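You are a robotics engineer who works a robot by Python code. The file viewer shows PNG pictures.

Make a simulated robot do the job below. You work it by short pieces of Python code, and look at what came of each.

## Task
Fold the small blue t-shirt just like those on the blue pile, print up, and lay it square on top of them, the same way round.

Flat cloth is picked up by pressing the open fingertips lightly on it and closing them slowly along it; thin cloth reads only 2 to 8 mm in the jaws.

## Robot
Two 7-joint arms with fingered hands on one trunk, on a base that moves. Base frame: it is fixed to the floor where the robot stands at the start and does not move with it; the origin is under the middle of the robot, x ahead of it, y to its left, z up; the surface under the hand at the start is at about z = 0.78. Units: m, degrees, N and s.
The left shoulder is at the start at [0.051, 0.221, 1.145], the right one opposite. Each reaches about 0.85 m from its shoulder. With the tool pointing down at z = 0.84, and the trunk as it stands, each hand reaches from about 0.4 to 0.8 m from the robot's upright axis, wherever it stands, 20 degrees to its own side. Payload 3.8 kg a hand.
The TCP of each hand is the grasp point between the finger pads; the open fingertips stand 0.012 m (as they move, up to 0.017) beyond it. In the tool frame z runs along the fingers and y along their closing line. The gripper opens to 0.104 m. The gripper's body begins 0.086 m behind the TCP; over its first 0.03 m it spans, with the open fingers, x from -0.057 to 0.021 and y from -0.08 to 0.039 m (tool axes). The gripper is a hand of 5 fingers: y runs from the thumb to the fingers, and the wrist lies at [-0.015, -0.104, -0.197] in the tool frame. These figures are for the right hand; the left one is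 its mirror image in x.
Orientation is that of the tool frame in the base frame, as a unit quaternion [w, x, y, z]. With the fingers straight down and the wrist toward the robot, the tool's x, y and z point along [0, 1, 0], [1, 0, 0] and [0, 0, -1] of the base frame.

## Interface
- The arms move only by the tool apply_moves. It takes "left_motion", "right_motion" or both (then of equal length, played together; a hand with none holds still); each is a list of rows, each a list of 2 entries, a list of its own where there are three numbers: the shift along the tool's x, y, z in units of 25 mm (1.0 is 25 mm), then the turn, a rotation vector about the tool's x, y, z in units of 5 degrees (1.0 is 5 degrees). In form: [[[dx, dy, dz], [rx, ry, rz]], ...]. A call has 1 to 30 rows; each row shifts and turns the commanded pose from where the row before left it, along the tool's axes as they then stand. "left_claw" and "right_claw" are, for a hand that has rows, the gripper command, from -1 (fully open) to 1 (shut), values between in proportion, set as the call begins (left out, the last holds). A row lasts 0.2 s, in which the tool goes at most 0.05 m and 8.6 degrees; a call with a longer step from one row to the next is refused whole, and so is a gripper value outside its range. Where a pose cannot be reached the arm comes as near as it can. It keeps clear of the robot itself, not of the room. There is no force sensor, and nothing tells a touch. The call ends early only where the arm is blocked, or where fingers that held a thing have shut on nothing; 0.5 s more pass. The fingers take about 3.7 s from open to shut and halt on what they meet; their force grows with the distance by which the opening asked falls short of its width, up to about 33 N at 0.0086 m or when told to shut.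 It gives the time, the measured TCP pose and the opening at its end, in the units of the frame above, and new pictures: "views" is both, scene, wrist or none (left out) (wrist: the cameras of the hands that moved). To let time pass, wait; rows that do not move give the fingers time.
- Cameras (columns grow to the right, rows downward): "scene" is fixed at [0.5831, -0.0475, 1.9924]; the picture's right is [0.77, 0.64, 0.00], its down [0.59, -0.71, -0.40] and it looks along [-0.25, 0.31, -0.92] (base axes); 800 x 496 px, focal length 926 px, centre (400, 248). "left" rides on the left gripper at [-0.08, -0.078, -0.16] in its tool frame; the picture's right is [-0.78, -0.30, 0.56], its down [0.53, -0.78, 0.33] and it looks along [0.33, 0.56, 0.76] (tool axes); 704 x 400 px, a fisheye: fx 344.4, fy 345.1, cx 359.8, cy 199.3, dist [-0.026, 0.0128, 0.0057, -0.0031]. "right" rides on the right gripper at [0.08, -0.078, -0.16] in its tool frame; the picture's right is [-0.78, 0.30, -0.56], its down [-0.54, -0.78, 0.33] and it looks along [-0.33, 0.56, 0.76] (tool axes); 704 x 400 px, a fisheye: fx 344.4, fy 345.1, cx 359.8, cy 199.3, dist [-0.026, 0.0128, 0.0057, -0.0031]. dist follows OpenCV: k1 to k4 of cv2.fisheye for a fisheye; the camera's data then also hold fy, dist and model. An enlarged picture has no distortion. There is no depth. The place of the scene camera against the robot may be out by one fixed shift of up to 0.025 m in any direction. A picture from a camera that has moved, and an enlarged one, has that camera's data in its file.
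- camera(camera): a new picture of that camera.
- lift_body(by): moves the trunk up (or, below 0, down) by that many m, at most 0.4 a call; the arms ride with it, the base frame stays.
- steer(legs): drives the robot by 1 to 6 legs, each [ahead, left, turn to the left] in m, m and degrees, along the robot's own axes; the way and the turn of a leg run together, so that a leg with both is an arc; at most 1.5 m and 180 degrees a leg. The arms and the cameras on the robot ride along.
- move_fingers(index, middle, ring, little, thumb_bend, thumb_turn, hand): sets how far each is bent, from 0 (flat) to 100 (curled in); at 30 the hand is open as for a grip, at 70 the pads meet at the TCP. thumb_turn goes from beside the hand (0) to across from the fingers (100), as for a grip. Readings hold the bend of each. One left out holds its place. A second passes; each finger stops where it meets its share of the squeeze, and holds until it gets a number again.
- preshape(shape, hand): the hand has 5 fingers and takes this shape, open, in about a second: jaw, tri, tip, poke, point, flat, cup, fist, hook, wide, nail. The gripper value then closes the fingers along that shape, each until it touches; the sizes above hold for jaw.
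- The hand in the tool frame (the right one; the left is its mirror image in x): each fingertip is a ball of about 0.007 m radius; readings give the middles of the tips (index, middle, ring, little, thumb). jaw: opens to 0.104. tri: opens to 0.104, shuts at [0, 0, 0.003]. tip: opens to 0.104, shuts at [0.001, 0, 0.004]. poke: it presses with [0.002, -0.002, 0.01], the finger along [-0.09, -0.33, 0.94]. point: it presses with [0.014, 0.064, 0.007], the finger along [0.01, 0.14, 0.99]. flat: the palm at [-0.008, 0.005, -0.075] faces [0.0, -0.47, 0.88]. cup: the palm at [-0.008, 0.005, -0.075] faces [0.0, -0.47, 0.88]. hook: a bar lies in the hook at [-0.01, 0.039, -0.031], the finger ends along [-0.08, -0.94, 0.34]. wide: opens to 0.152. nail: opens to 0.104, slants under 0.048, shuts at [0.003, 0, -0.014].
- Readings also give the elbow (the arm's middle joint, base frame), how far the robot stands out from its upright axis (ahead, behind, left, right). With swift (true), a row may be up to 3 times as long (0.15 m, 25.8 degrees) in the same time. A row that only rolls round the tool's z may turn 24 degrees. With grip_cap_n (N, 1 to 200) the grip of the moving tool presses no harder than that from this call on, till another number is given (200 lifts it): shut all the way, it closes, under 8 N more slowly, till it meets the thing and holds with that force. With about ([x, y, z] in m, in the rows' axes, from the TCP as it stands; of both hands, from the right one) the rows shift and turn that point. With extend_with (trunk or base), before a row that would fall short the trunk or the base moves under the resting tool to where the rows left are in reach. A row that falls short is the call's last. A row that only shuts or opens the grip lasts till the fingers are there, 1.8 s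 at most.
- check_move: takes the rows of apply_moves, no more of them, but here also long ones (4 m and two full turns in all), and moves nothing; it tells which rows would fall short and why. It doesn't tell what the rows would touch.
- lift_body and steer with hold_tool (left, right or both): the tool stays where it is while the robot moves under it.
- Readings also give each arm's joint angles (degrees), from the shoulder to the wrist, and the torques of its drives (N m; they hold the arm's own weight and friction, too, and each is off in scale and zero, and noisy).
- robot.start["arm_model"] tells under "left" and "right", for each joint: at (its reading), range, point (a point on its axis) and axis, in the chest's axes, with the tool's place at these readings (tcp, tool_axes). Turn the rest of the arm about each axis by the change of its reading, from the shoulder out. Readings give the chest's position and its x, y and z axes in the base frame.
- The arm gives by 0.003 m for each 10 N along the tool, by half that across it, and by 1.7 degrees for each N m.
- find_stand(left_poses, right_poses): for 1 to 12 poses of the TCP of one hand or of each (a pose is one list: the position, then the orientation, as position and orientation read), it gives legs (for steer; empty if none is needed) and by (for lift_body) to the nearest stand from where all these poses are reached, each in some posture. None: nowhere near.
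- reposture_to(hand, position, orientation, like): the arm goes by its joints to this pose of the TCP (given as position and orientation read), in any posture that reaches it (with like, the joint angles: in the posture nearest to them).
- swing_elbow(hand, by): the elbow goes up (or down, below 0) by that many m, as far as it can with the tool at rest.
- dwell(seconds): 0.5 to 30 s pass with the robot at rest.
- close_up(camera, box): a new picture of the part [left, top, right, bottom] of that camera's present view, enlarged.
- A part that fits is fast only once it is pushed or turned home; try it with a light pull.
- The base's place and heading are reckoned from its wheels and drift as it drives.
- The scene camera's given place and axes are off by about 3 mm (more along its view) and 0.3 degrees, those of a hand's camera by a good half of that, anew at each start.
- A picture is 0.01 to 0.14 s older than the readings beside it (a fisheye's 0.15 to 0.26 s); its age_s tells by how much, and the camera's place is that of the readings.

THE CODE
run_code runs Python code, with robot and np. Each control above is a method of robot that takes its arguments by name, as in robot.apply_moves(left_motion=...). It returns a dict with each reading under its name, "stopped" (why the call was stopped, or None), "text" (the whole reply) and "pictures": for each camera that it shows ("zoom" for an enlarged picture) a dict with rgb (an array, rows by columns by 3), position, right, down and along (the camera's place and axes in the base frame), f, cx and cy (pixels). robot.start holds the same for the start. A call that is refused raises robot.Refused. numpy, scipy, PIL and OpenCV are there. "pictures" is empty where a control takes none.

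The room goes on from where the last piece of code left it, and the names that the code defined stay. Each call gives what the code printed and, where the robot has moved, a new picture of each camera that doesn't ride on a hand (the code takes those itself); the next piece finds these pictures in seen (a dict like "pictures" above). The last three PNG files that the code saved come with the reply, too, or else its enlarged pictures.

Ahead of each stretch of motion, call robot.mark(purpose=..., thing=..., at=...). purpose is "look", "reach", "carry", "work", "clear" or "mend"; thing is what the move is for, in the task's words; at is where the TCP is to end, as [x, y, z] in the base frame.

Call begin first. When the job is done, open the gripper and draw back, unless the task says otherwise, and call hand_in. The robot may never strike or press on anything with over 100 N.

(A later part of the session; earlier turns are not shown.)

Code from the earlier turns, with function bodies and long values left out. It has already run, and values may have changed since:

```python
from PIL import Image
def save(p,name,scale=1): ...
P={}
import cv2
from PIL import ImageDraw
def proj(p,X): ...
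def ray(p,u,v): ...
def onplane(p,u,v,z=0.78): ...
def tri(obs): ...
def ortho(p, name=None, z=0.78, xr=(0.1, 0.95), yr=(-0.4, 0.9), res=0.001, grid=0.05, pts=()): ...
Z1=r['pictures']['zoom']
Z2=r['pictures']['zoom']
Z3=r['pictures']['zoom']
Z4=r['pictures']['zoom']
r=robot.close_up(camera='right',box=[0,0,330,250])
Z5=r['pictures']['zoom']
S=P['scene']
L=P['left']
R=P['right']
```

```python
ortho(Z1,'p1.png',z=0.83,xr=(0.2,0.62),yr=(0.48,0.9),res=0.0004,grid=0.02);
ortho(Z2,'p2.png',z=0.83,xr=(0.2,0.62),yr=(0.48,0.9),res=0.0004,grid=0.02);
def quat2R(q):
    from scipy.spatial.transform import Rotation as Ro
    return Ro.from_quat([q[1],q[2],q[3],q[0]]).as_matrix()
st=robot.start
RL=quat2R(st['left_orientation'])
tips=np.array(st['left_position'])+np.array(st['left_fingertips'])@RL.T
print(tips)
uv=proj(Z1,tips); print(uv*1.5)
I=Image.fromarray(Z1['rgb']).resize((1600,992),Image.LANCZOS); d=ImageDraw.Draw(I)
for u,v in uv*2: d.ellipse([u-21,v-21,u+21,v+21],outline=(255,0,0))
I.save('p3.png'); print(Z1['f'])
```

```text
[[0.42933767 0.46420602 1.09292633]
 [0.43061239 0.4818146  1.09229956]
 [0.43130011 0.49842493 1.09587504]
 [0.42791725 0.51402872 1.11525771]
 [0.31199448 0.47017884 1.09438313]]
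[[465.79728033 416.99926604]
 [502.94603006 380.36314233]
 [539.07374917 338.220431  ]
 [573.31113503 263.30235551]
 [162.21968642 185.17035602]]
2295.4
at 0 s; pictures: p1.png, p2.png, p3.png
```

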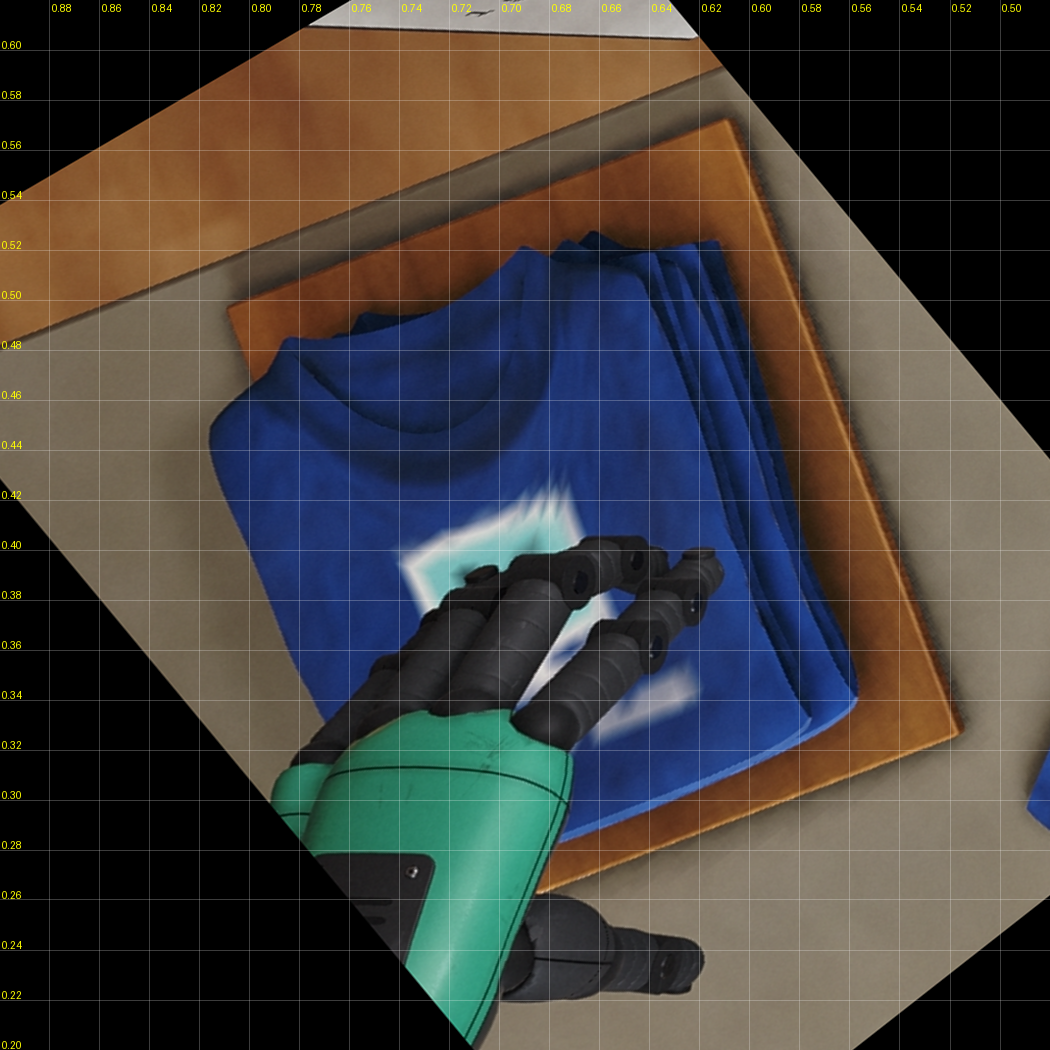

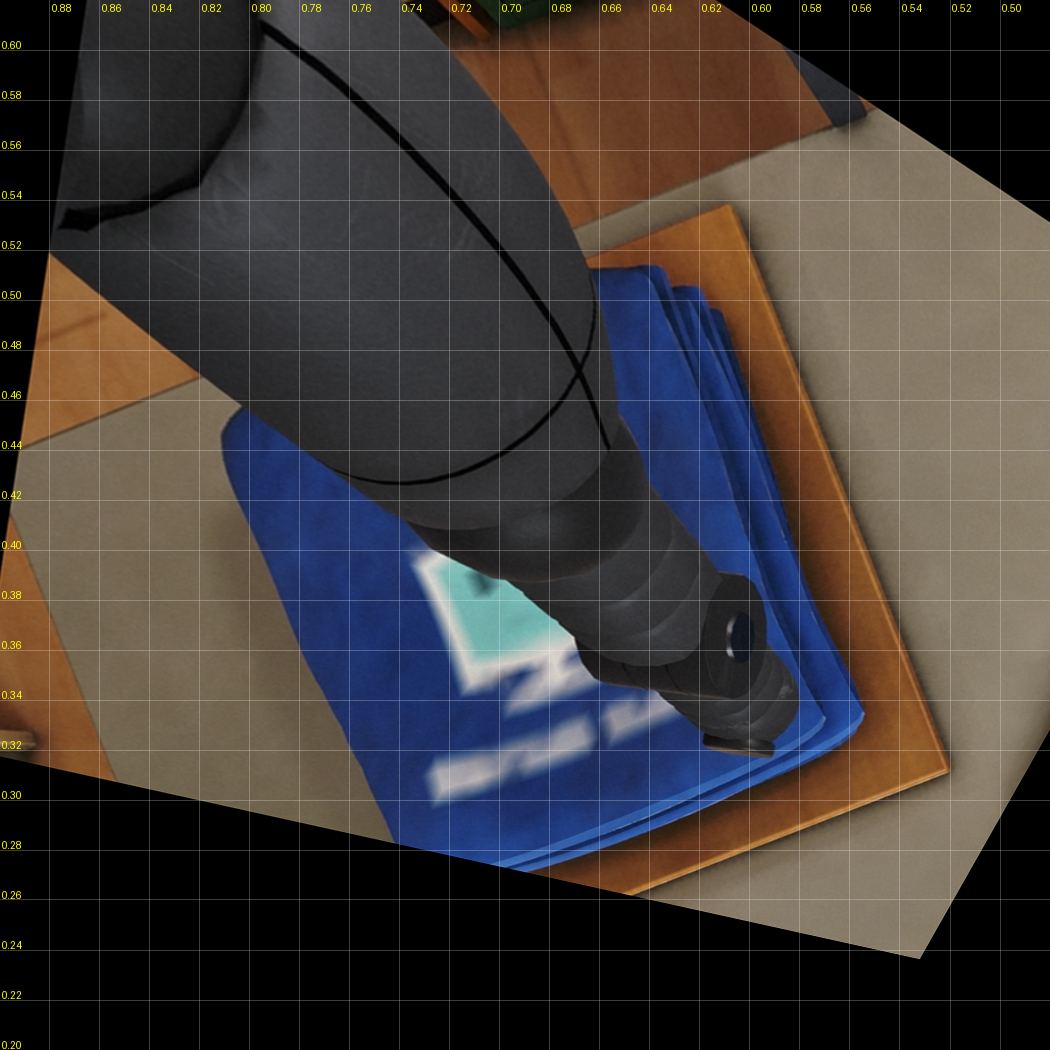

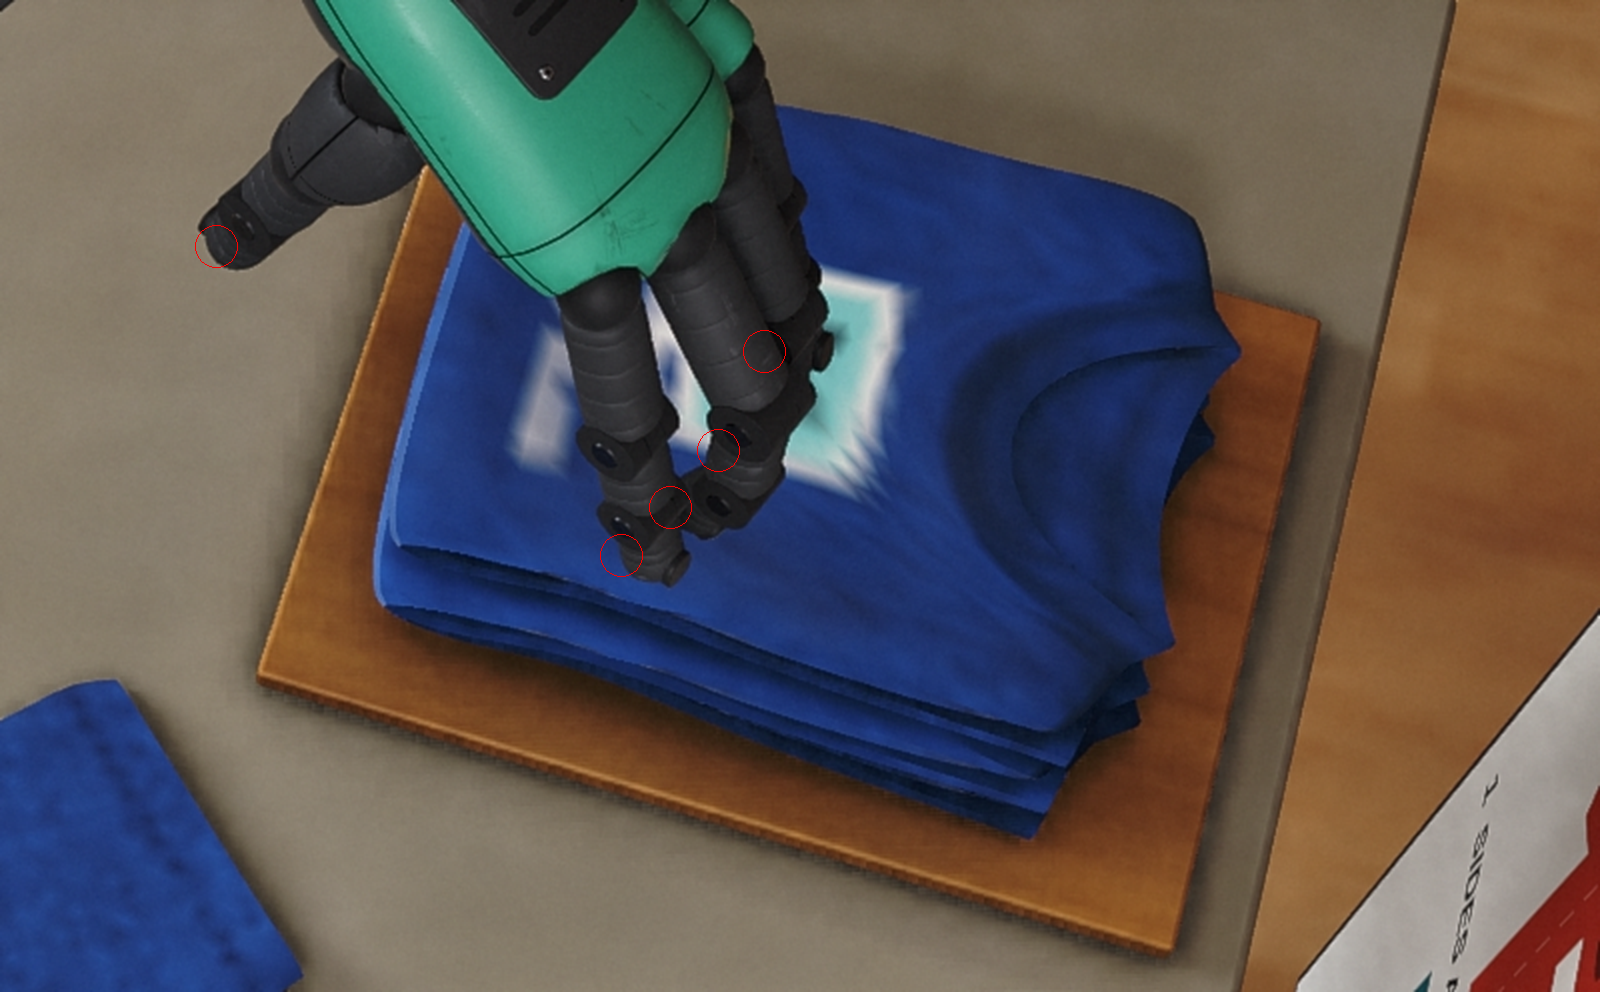

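```python
ortho(S,'floor.png',z=0.05,xr=(-0.9,0.9),yr=(-0.4,1.5),res=0.002,grid=0.1);
r=robot.close_up(camera='scene',box=[130,0,430,130]); Z6=r['pictures']['zoom']; save(Z6,'z6.png',1.5)
print('sign BR',tri([(Z4,999/1.5,316/1.5),(Z5,714/1.5,799/1.5)]))
print('sign foot R',tri([(Z4,998/1.5,448/1.5),(Z5,675/1.5,843/1.5)]))
print('teal corner',tri([(Z4,874/1.5,203/1.5),(Z5,637/1.5,629/1.5)]))
print('teal corner',tri([(Z4,751/1.5,368/1.5),(Z5,369/1.5,498/1.5)]))
print('red BR',tri([(Z4,826/1.5,153/1.5),(Z5,603/1.5,539/1.5)]))
print('red BL',tri([(Z4,733/1.5,277/1.5),(Z5,383/1.5,415/1.5)]))
print('red TL',tri([(Z4,633/1.5,90/1.5),(S,1511/2,804/2)]))
print('sign TL',tri([(Z4,215/1.5,633/1.5),(S,1590/2,325/2)]))
print('red slv',tri([(Z4,334/1.5,581/1.5),(S,1583/2,402/2)]))
print('foot L',tri([(Z4,671/1.5,855/1.5),(S,1408/2,580/2)]))
print('printer base',tri([(L,1141/2,84/2),(R,410/2,427/2)]))
print('label',tri([(L,1181/2,20/2),(R,457/2,456/2)]))
r=robot.close_up(camera='left',box=[470,0,640,90]); Z7=r['pictures']['zoom']; save(Z7,'z7.png',1.2)
```

```text
sign BR (array([0.75867041, 0.19880945, 0.85427156]), [0.005695934734928551, 0.0056959347349288285])
sign foot R (array([0.7531609 , 0.2212779 , 0.76000462]), [0.0070847216587553935, 0.007084721658755288])
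teal corner (array([0.7377109 , 0.25438556, 0.98399574]), [0.005486698810719317, 0.005486698810719427])
teal corner (array([0.69860461, 0.34962575, 0.98467545]), [0.005299288672734497, 0.005299288672734472])
red BR (array([0.73351155, 0.26925297, 1.02347409]), [0.005218626384355152, 0.005218626384355402])
red BL (array([0.70519181, 0.33595426, 1.02517255]), [0.0053105449235898204, 0.005310544923589785])
red TL (array([0.70754972, 0.33783876, 1.11732782]), [0.0001458466397206714, 0.00014584663972080125])
sign TL (array([0.60144724, 0.5931151 , 1.12750978]), [0.007950196237474626, 0.00795019623747475])
red slv (array([0.6254317 , 0.56000538, 1.09976237]), [0.00032399881930232687, 0.0003239988193024719])
foot L (array([0.61761578, 0.59000186, 0.75810354]), [0.0003793589255785271, 0.00037935892557848375])
printer base (array([0.6643114 , 0.11084241, 0.77684256]), [0.0056250394306053, 0.0056250394306052625])
label (array([0.63650806, 0.07834864, 0.85404052]), [0.004300690198838547, 0.0043006901988387495])
at 0 s; pictures: floor.png, z6.png, z7.png
```

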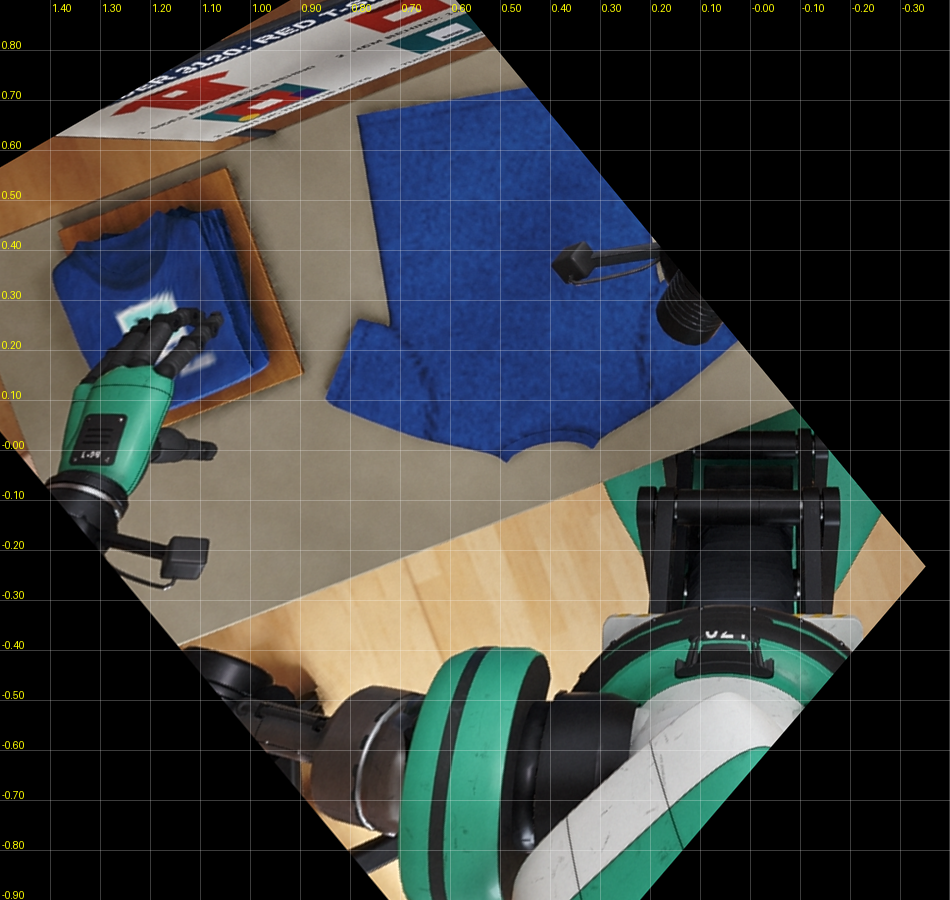

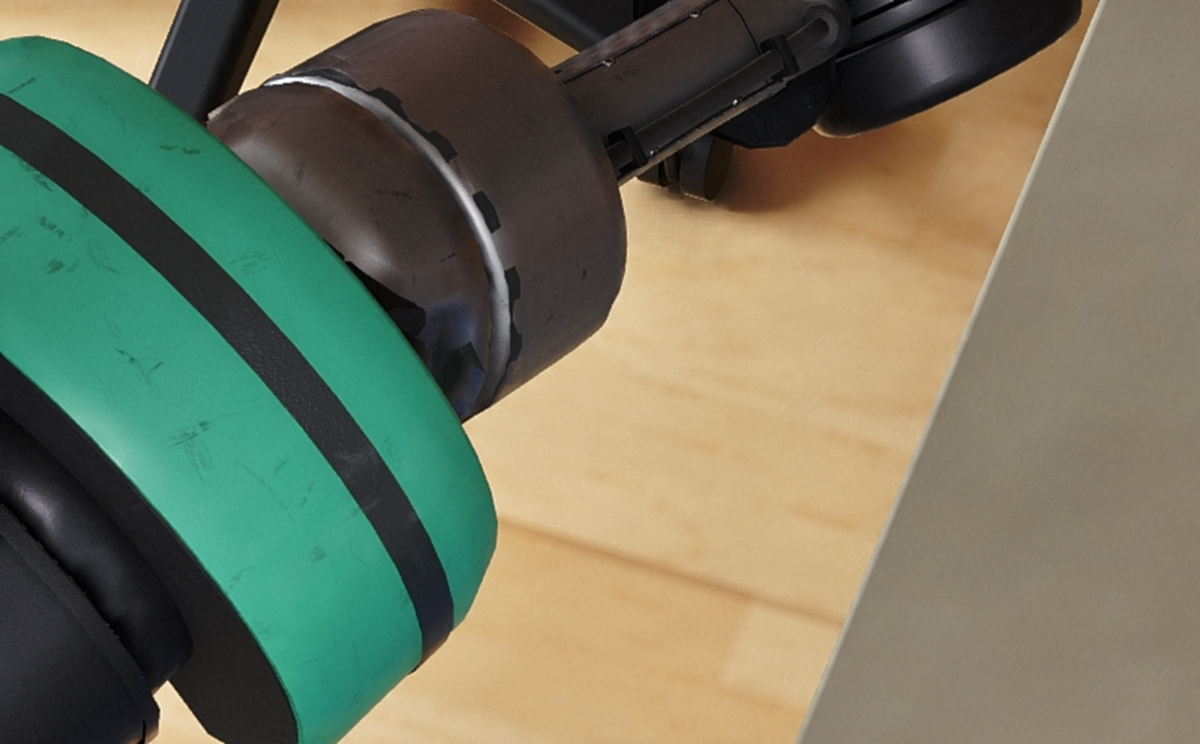

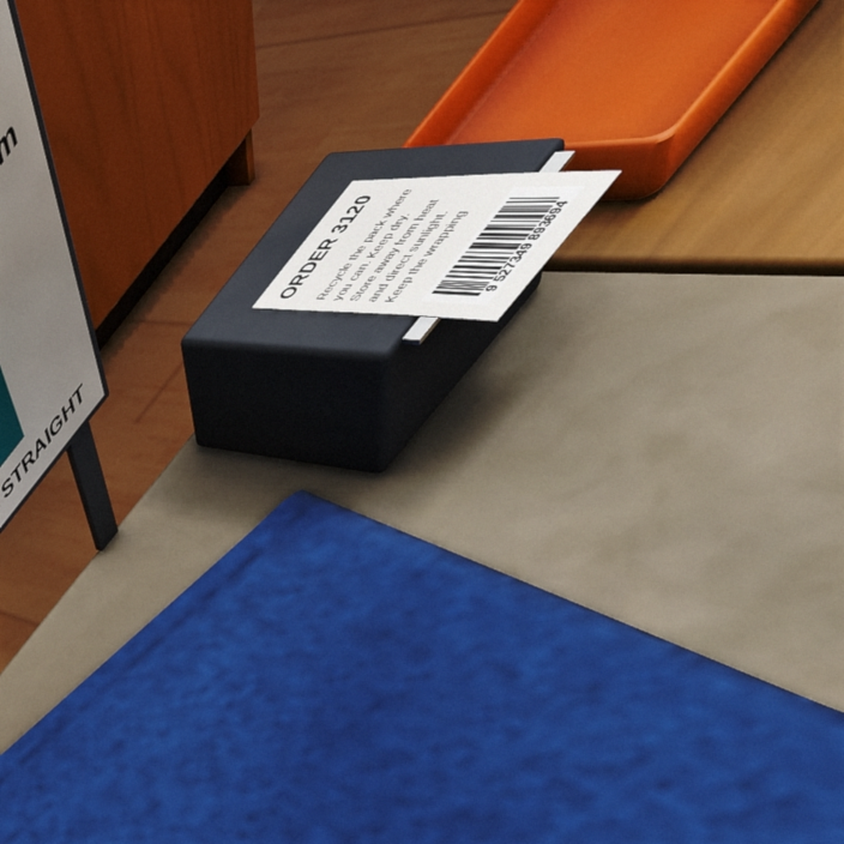

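```python
from scipy.spatial.transform import Rotation as Ro, Slerp
from scipy.optimize import least_squares
AM=robot.start['arm_model']
def R2q(Rm):
    q=Ro.from_matrix(Rm).as_quat(); return [float(q[3]),float(q[0]),float(q[1]),float(q[2])]
R0=np.array([[0,1,0],[1,0,0],[0,0,-1.]]).T
def rz(a): return Ro.from_euler('z',a,degrees=True).as_matrix()
def ori(yaw,tx=0,ty=0):
    # yaw of tool y (thumb->fingers) from base x; then turn about tool x, tool y (deg)
    return rz(yaw)@R0@Ro.from_rotvec(np.radians([tx,ty,0])).as_matrix()
def fk(h,q):
    m=AM[h]; Rm=np.eye(3); t=np.zeros(3); pts=[]
    for i in range(7):
        a=np.array(m['axis'][i]); a/=np.linalg.norm(a); p=np.array(m['point'][i])
        pts.append(Rm@p+t)
        Ri=Ro.from_rotvec(a*np.radians(q[i]-m['at'][i])).as_matrix()
        t=Rm@(p-Ri@p)+t; Rm=Rm@Ri
    return Rm@np.array(m['tcp'])+t, Rm@np.array(m['tool_axes']).T, np.array(pts)
for hand,yaw,y in [('left',0,0.22)]:
    for x in [0.2,0.25,0.3,0.35,0.7,0.75,0.8,0.85,0.9,0.95]:
        r=robot.find_stand(left_poses=[[x,y,0.785]+R2q(ori(yaw))])
        print(x,r['text'].replace('\n',' | ')[:300])
```

```text
0.2 legs: [] | by: 0.1
0.25 legs: [] | by: 0.1
0.3 legs: [] | by: 0.1
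0.35 legs: [] | by: 0.0
0.7 legs: [] | by: -0.2
0.75 legs: [[0.0, 0.0, -15.0]] | by: -0.1
0.8 legs: [[0.0, 0.0, -30.0]] | by: -0.1
0.85 legs: [[0.0, 0.075, 0.0], [0.0, 0.0, -60.0]] | by: -0.2
0.9 legs: [[1.05, 0.3, 0.0]] | by: 0.0
0.95 legs: [[1.125, 0.225, 0.0]] | by: 0.0
at 0 s; pictures: scene
```

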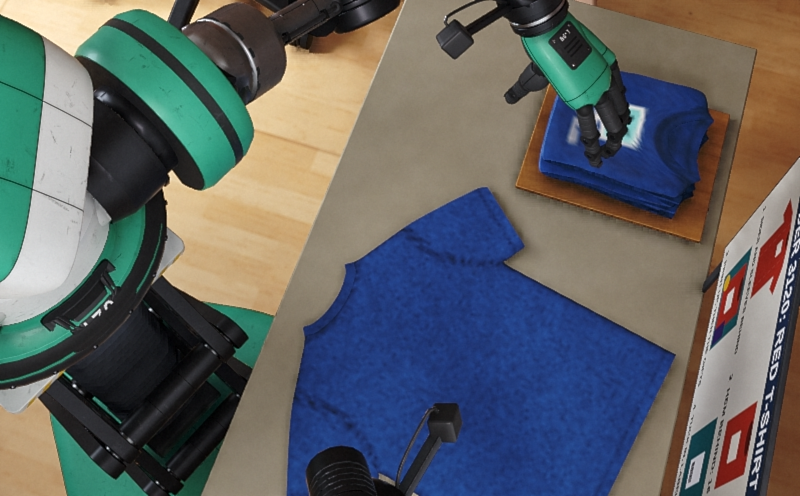

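```python
r=robot.close_up(camera='scene',box=[270,170,570,400]); Z8=r['pictures']['zoom']
ortho(Z8,'a1.png',z=0.775,xr=(0.15,0.5),yr=(0.05,0.56),res=0.0004,grid=0.02);
r=robot.close_up(camera='scene',box=[640,70,740,230]); Z9=r['pictures']['zoom']; save(Z9,'a2.png',2)
r=robot.close_up(camera='right',box=[130,100,330,300]); Z10=r['pictures']['zoom']; save(Z10,'a3.png',1.5)
```

```text
at 0 s; pictures: a1.png, a2.png, a3.png
```

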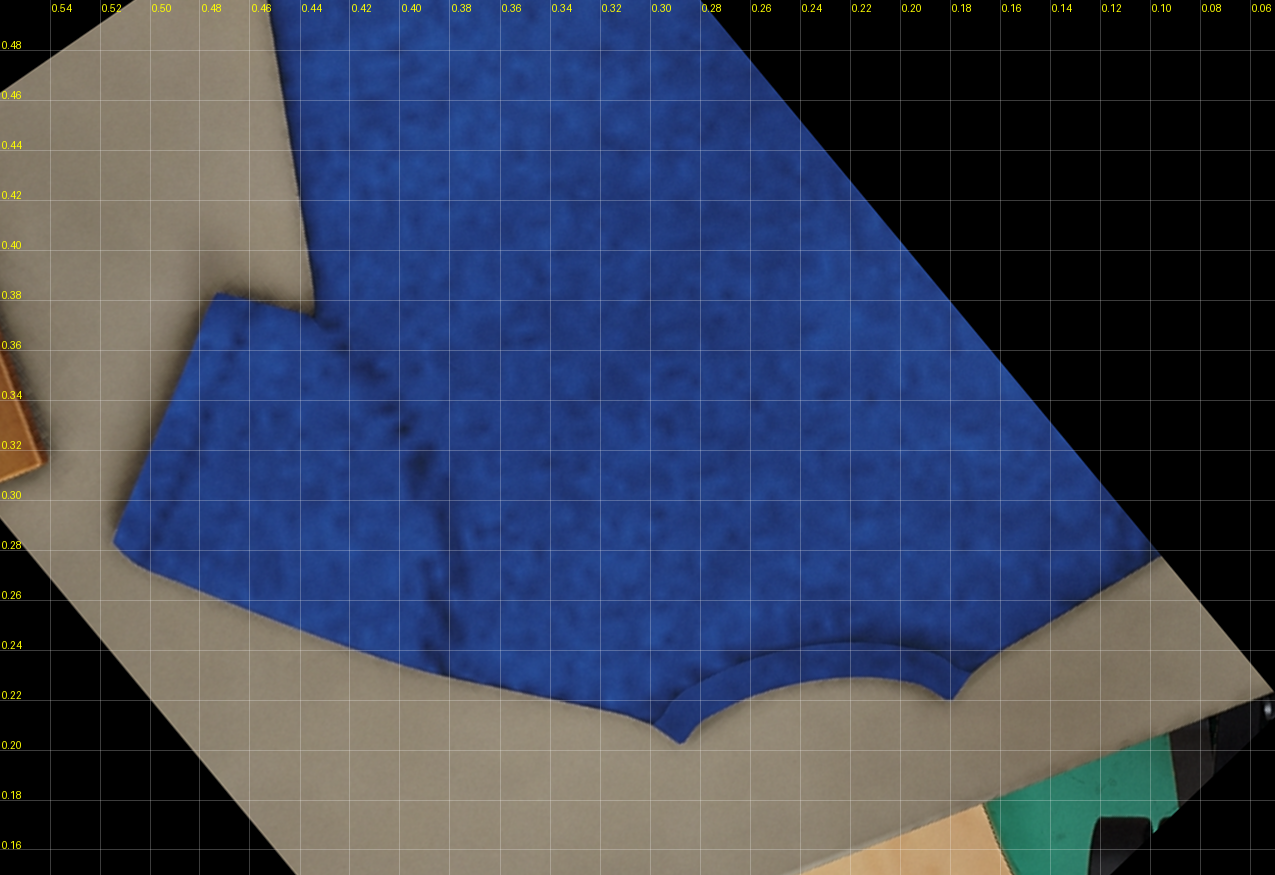

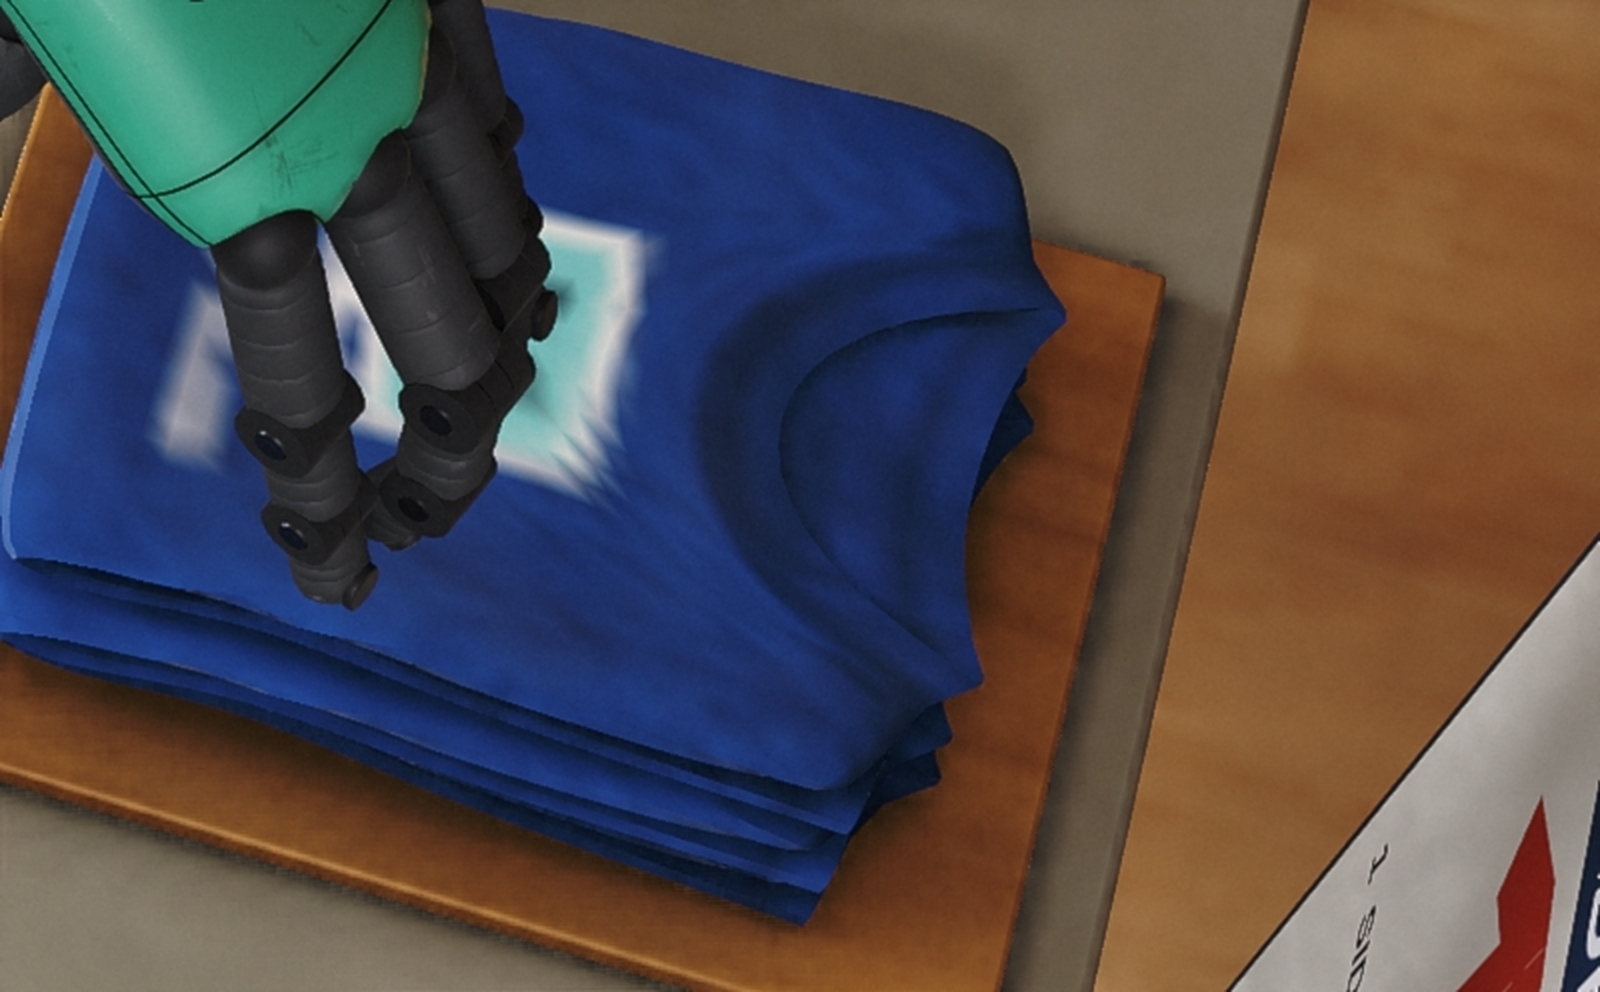

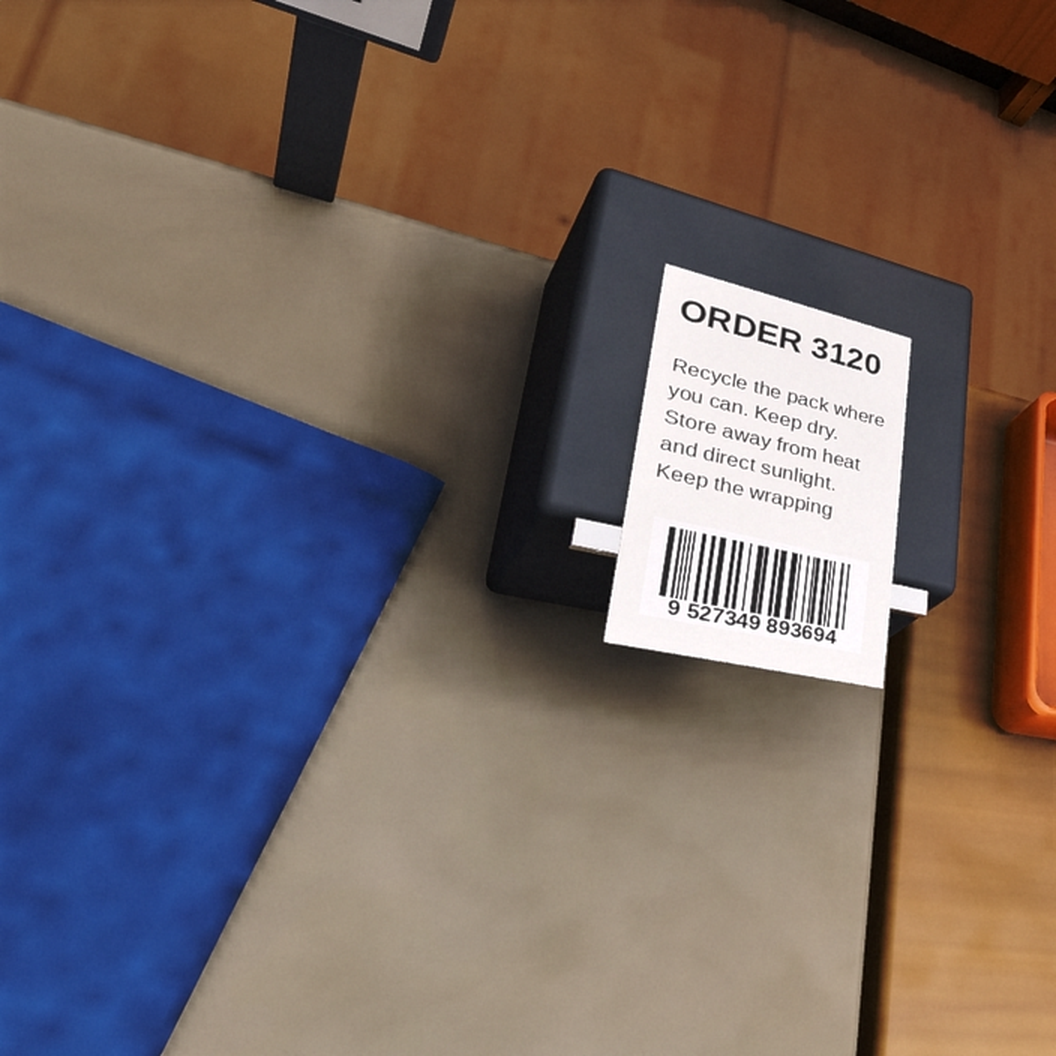

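```python
N0=np.array([0.2125,0.233]); HU=9.55
def uv2b(u,v,z=0.785):
    a=np.radians(HU); return np.array([N0[0]+u*np.cos(a)-v*np.sin(a),N0[1]+u*np.sin(a)+v*np.cos(a),z])
def b2uv(p):
    a=np.radians(HU); d=np.array(p[:2])-N0; return np.array([d[0]*np.cos(a)+d[1]*np.sin(a),-d[0]*np.sin(a)+d[1]*np.cos(a)])
CH0=np.array(st['chest position']); CR0=np.array(st['chest axes']).T
def chest_for(bx,by,bh,dz=0):
    return rz(bh)@(CH0+[0,0,dz])+[bx,by,0], rz(bh)@CR0
def ik(h,p,Rm,ch,q0=None,wreg=0.002):
    m=AM[h]; c,CR=ch; pl=CR.T@(np.array(p)-c); Rl=CR.T@Rm
    lo=np.array(m['range'])[:,0]+3; hi=np.array(m['range'])[:,1]-3
    if q0 is None: q0=np.array([30,35,0,80,0,0,0.])
    q0=np.clip(q0,lo+.1,hi-.1)
    def f(q):
        a,b,_=fk(h,q)
        return np.r_[(a-pl)*10,Ro.from_matrix(b@Rl.T).as_rotvec()*2,np.radians(q-q0)*wreg]
    s=least_squares(f,q0,bounds=(lo,hi),x_scale=50,max_nfev=80)
    a,b,pts=fk(h,s.x)
    return s.x,np.linalg.norm(a-pl),np.degrees(np.linalg.norm(Ro.from_matrix(b@Rl.T).as_rotvec())),pts@CR.T+c
def wrist(h,p,Rm): return np.array(p)+Rm@np.array([-0.015 if h=='right' else 0.015,-0.104,-0.197])
def shoulder(h,ch): return ch[0]+ch[1]@np.array([0.0397,0.221 if h=='left' else -0.221,0])
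for h in ['left','right']:
    m=AM[h]; pts=np.array(m['point'])
    print(h,np.linalg.norm(pts[3]-pts[1]),np.linalg.norm(pts[5]-pts[3]))
    q=np.array(m['at']); 
    for e in [2,10,20,30,40,50,60,144]:
        q[3]=e; _,_,pp=fk(h,q); print(e,round(np.linalg.norm(pp[5]-pp[1]),3),end='; ')
    print()
def rows_between(p0,Ra,p1,Rb):
    return [[list(map(float,Ra.T@(np.array(p1)-p0)/0.025)),list(map(float,np.degrees(Ro.from_matrix(Ra.T@Rb).as_rotvec())/5))]]
pl=np.array(st['left_position'])
for x in [0.25,0.3,0.35,0.7,0.72,0.74,0.76]:
    r=robot.check_move(left_motion=rows_between(pl,RL,[x,0.22,0.785],ori(0)))
    print(x,np.linalg.norm(wrist('left',[x,0.22,0.785],ori(0))-shoulder('left',(CH0,CR0))).round(3),r['text'][:500])
```

```text
left 0.2935002725722755 0.32928835387848143
2 0.621; 10 0.623; 20 0.621; 30 0.614; 40 0.603; 50 0.587; 60 0.567; 144 0.25; 
right 0.29356437113519074 0.329284269287192
2 0.621; 10 0.623; 20 0.621; 30 0.614; 40 0.603; 50 0.587; 60 0.567; 144 0.25; 
0.25 0.189 left hand would fall short: row 1 (row 1: joint 4 at its end (1 is at the shoulder); short by 0.272 m and 0.0 degrees; the last pose is in reach with the trunk moved by 0.1 m; with extend_with the robot looks for a place from which the rows are in reach)
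left fingertips at the last pose, as now bent (base frame): [[0.308, 0.214, 0.782], [0.309, 0.231, 0.781], [0.31, 0.248, 0.785], [0.307, 0.263, 0.804], [0.191, 0.22, 0.783]]
0.3 0.219 left hand would fall short: row 1 (row 1: joint 4 at its end (1 is at the shoulder); short by 0.244 m and 0.0 degrees; the last pose is in reach with the trunk moved by 0.05 m; with extend_with the robot looks for a place from which the rows are in reach)
left fingertips at the last pose, as now bent (base frame): [[0.358, 0.214, 0.782], [0.359, 0.231, 0.781], [0.36, 0.248, 0.785], [0.357, 0.263, 0.804], [0.241, 0.22, 0.783]]
0.35 0.255 left hand would fall short: row 1 (row 1: joint 4 at its end (1 is at the shoulder); short by 0.205 m and 0.0 degrees; another posture of the arm reaches the last pose; with extend_with the robot looks for a place from which the rows are in reach)
left fingertips at the last pose, as now bent (base frame): [[0.408, 0.214, 0.782], [0.409, 0.231, 0.781], [0.41, 0.248, 0.785], [0.407, 0.263, 0.804], [0.291, 0.22, 0.783]]
0.7 0.569 every row is in reach
left fingertips at the last pose, as now bent (base frame): [[0.758, 0.214, 0.782], [0.759, 0.231, 0.781], [0.76, 0.248, 0.785], [0.757, 0.263, 0.804], [0.641, 0.22, 0.783]]
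0.72 0.588 every row is in reach
left fingertips at the last pose, as now bent (base frame): [[0.778, 0.214, 0.782], [0.779, 0.231, 0.781], [0.78, 0.248, 0.785], [0.777, 0.263, 0.804], [0.661, 0.22, 0.783]]
0.74 0.608 every row is in reach
left fingertips at the last pose, as now bent (base frame): [[0.798, 0.214, 0.782], [0.799, 0.231, 0.781], [0.8, 0.248, 0.785], [0.797, 0.263, 0.804], [0.681, 0.22, 0.783]]
0.76 0.627 left hand would fall short: row 1 (row 1: the arm is stretched; short by 0.003 m and 0.0 degrees; the last pose is in reach with the trunk moved by -0.1 m; with extend_with the robot looks for a place from which the rows are in reach)
left fingertips at the last pose, as now bent (base frame): [[0.818, 0.214, 0.782], [0.819, 0.231, 0.781], [0.82, 0.248, 0.785], [0.817, 0.263, 0.804], [0.701, 0.22, 0.783]]
at 0 s; pictures: scene
```

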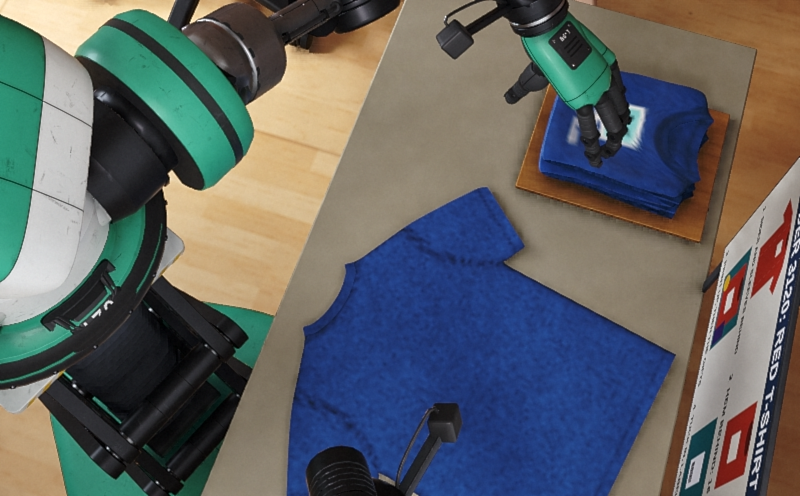

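```python
def mkrows(p0,Ra,poses):
    rows=[];p=np.array(p0,float);Rm=Ra
    for q,Rb in poses:
        rows+=rows_between(p,Rm,q,Rb); p=np.array(q,float);Rm=Rb
    return rows
def smooth(n,k=0.6):
    t=np.arange(1,n+1)/n
    return (1-k)*t+k*(1-np.cos(np.pi*t))/2
def slerp(Ra,Rb,s): return Ra@Ro.from_rotvec(Ro.from_matrix(Ra.T@Rb).as_rotvec()*s).as_matrix()
def line(p0,Ra,p1,Rb,n,k=0.6): return [(np.array(p0)+(np.array(p1)-p0)*s,slerp(Ra,Rb,s)) for s in smooth(n,k)]
def bez(P_,Ra,Rb,n,k=0.6,rs=(0,1)):
    P_=[np.array(x,float) for x in P_]; out=[]
    ts=np.linspace(0,1,400)
    def B(t):
        Q=list(P_)
        while len(Q)>1: Q=[a*(1-t)+b*t for a,b in zip(Q[:-1],Q[1:])]
        return Q[0]
    C=np.array([B(t) for t in ts]); Ls=np.r_[0,np.cumsum(np.linalg.norm(np.diff(C,axis=0),axis=1))]; Ls/=Ls[-1]
    for s in smooth(n,k):
        out.append((B(np.interp(s,Ls,ts)),slerp(Ra,Rb,np.clip((s-rs[0])/(rs[1]-rs[0]),0,1))))
    return out
def rot(axis_uv,deg):
    a=rz(HU)@np.array(axis_uv,float); return Ro.from_rotvec(a/np.linalg.norm(a)*np.radians(deg)).as_matrix()
def O(yaw,back=0,left=0):
    # yaw relative to shirt axis u; hand body leaned toward -u by back, toward +v by left
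    return rot([1,0,0],-left)@rot([0,1,0],-back)@ori(HU+yaw)
def toNow(b,poses,now=(-0.0008,0.0018,0.2)):
    Rr=rz(now[2]-b[2]); return [(Rr@(p-[b[0],b[1],0])+[now[0],now[1],0],Rr@Rm) for p,Rm in poses]
pr=np.array(st['right_position']); RR=quat2R(st['right_orientation'])
B1=(-0.085,0.21,37.5)
Lk=[(uv2b(0.13,0.225,0.86),O(-80)),(uv2b(0.13,0.225,0.785),O(-80)),(uv2b(0.13,0.09,0.9),O(-80,0,-15)),(uv2b(0.13,-0.045,0.81),O(-85,0,-30))]
Rk=[(uv2b(0.415,0.135,0.86),O(90,15)),(uv2b(0.415,0.135,0.785),O(90,15)),(uv2b(0.415,0.09,0.83),O(90,15,-15)),(uv2b(0.415,0.04,0.805),O(90,15,-30))]
r=robot.check_move(left_motion=mkrows(pl,RL,toNow(B1,Lk)),right_motion=mkrows(pr,RR,toNow(B1,Rk))); print(r['text'])
ch=chest_for(*B1)
for h,K in [('left',Lk),('right',Rk)]:
    q=np.array(AM[h]['at'])
    for p,Rm in K:
        q,e,ea,pts=ik(h,p,Rm,ch,q); print(h,q.round(0),round(e,4),round(ea,1),'reach',np.linalg.norm(pts[5]-pts[1]).round(3),'elbow',b2uv(pts[3]).round(2),pts[3][2].round(2),'wrist',b2uv(pts[5]).round(2),pts[5][2].round(2))
```

```text
left hand would fall short: row 4 (row 4: joint 2 at its end (1 is at the shoulder); short by 0.023 m and 2.0 degrees; no clear posture reaches the last pose from here; it does with the base -0.071 m ahead and -0.071 to the left; it does with the tool turned by [-5.0, -12.0, -7.0] degrees about the base axes; with extend_with the robot looks for a place from which the rows are in reach)
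right hand would fall short: row 1, 2, 3, 4 (row 1: joint 7 at its end (1 is at the shoulder); short by 0.125 m and 24.0 degrees; another posture of the arm reaches the last pose; with extend_with the robot looks for a place from which the rows are in reach)
left fingertips at the last pose, as now bent (base frame): [[0.32, -0.304, 0.779], [0.336, -0.311, 0.778], [0.35, -0.32, 0.782], [0.36, -0.332, 0.8], [0.363, -0.212, 0.838]]
right fingertips at the last pose, as now bent (base frame): [[0.656, -0.269, 0.83], [0.67, -0.278, 0.834], [0.682, -0.288, 0.841], [0.684, -0.304, 0.859], [0.613, -0.362, 0.774]]
left [ 49.   7. -34.  85.  65. -99. -60.] 0.0 0.0 reach 0.498 elbow [-0.18  0.36] 0.94 wrist [0.13 0.33] 1.06
left [ 45.   8. -36.  79.  62. -92. -68.] 0.0 0.0 reach 0.516 elbow [-0.2   0.36] 0.92 wrist [0.13 0.33] 0.98
left [  59.   -7.  -52.   86.   54. -101.  -39.] 0.0 0.0 reach 0.495 elbow [-0.12  0.3 ] 0.98 wrist [0.13 0.14] 1.12
left [ 77. -20. -90.  67.  69. -76. -27.] 0.018 5.7 reach 0.549 elbow [-0.08  0.25] 1.05 wrist [ 0.11 -0.02] 1.03
right [ 119.   39. -144.   85. -110.    6. -169.] 0.0203 16.3 reach 0.499 elbow [ 0.14 -0.18] 1.21 wrist [0.3  0.03] 1.02
right [ 103.   32. -144.   59. -161.  -24. -117.] 0.0073 8.5 reach 0.57 elbow [ 0.14 -0.15] 1.14 wrist [0.37 0.01] 0.95
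right [ 110.   43. -144.   65. -161.  -32. -119.] 0.0 0.0 reach 0.556 elbow [ 0.14 -0.2 ] 1.17 wrist [ 0.38 -0.06] 0.99
right [  95.   51. -133.   57. -147.  -47. -137.] 0.0 0.0 reach 0.573 elbow [ 0.13 -0.24] 1.11 wrist [ 0.38 -0.15] 0.92
at 0 s; pictures: scene
```

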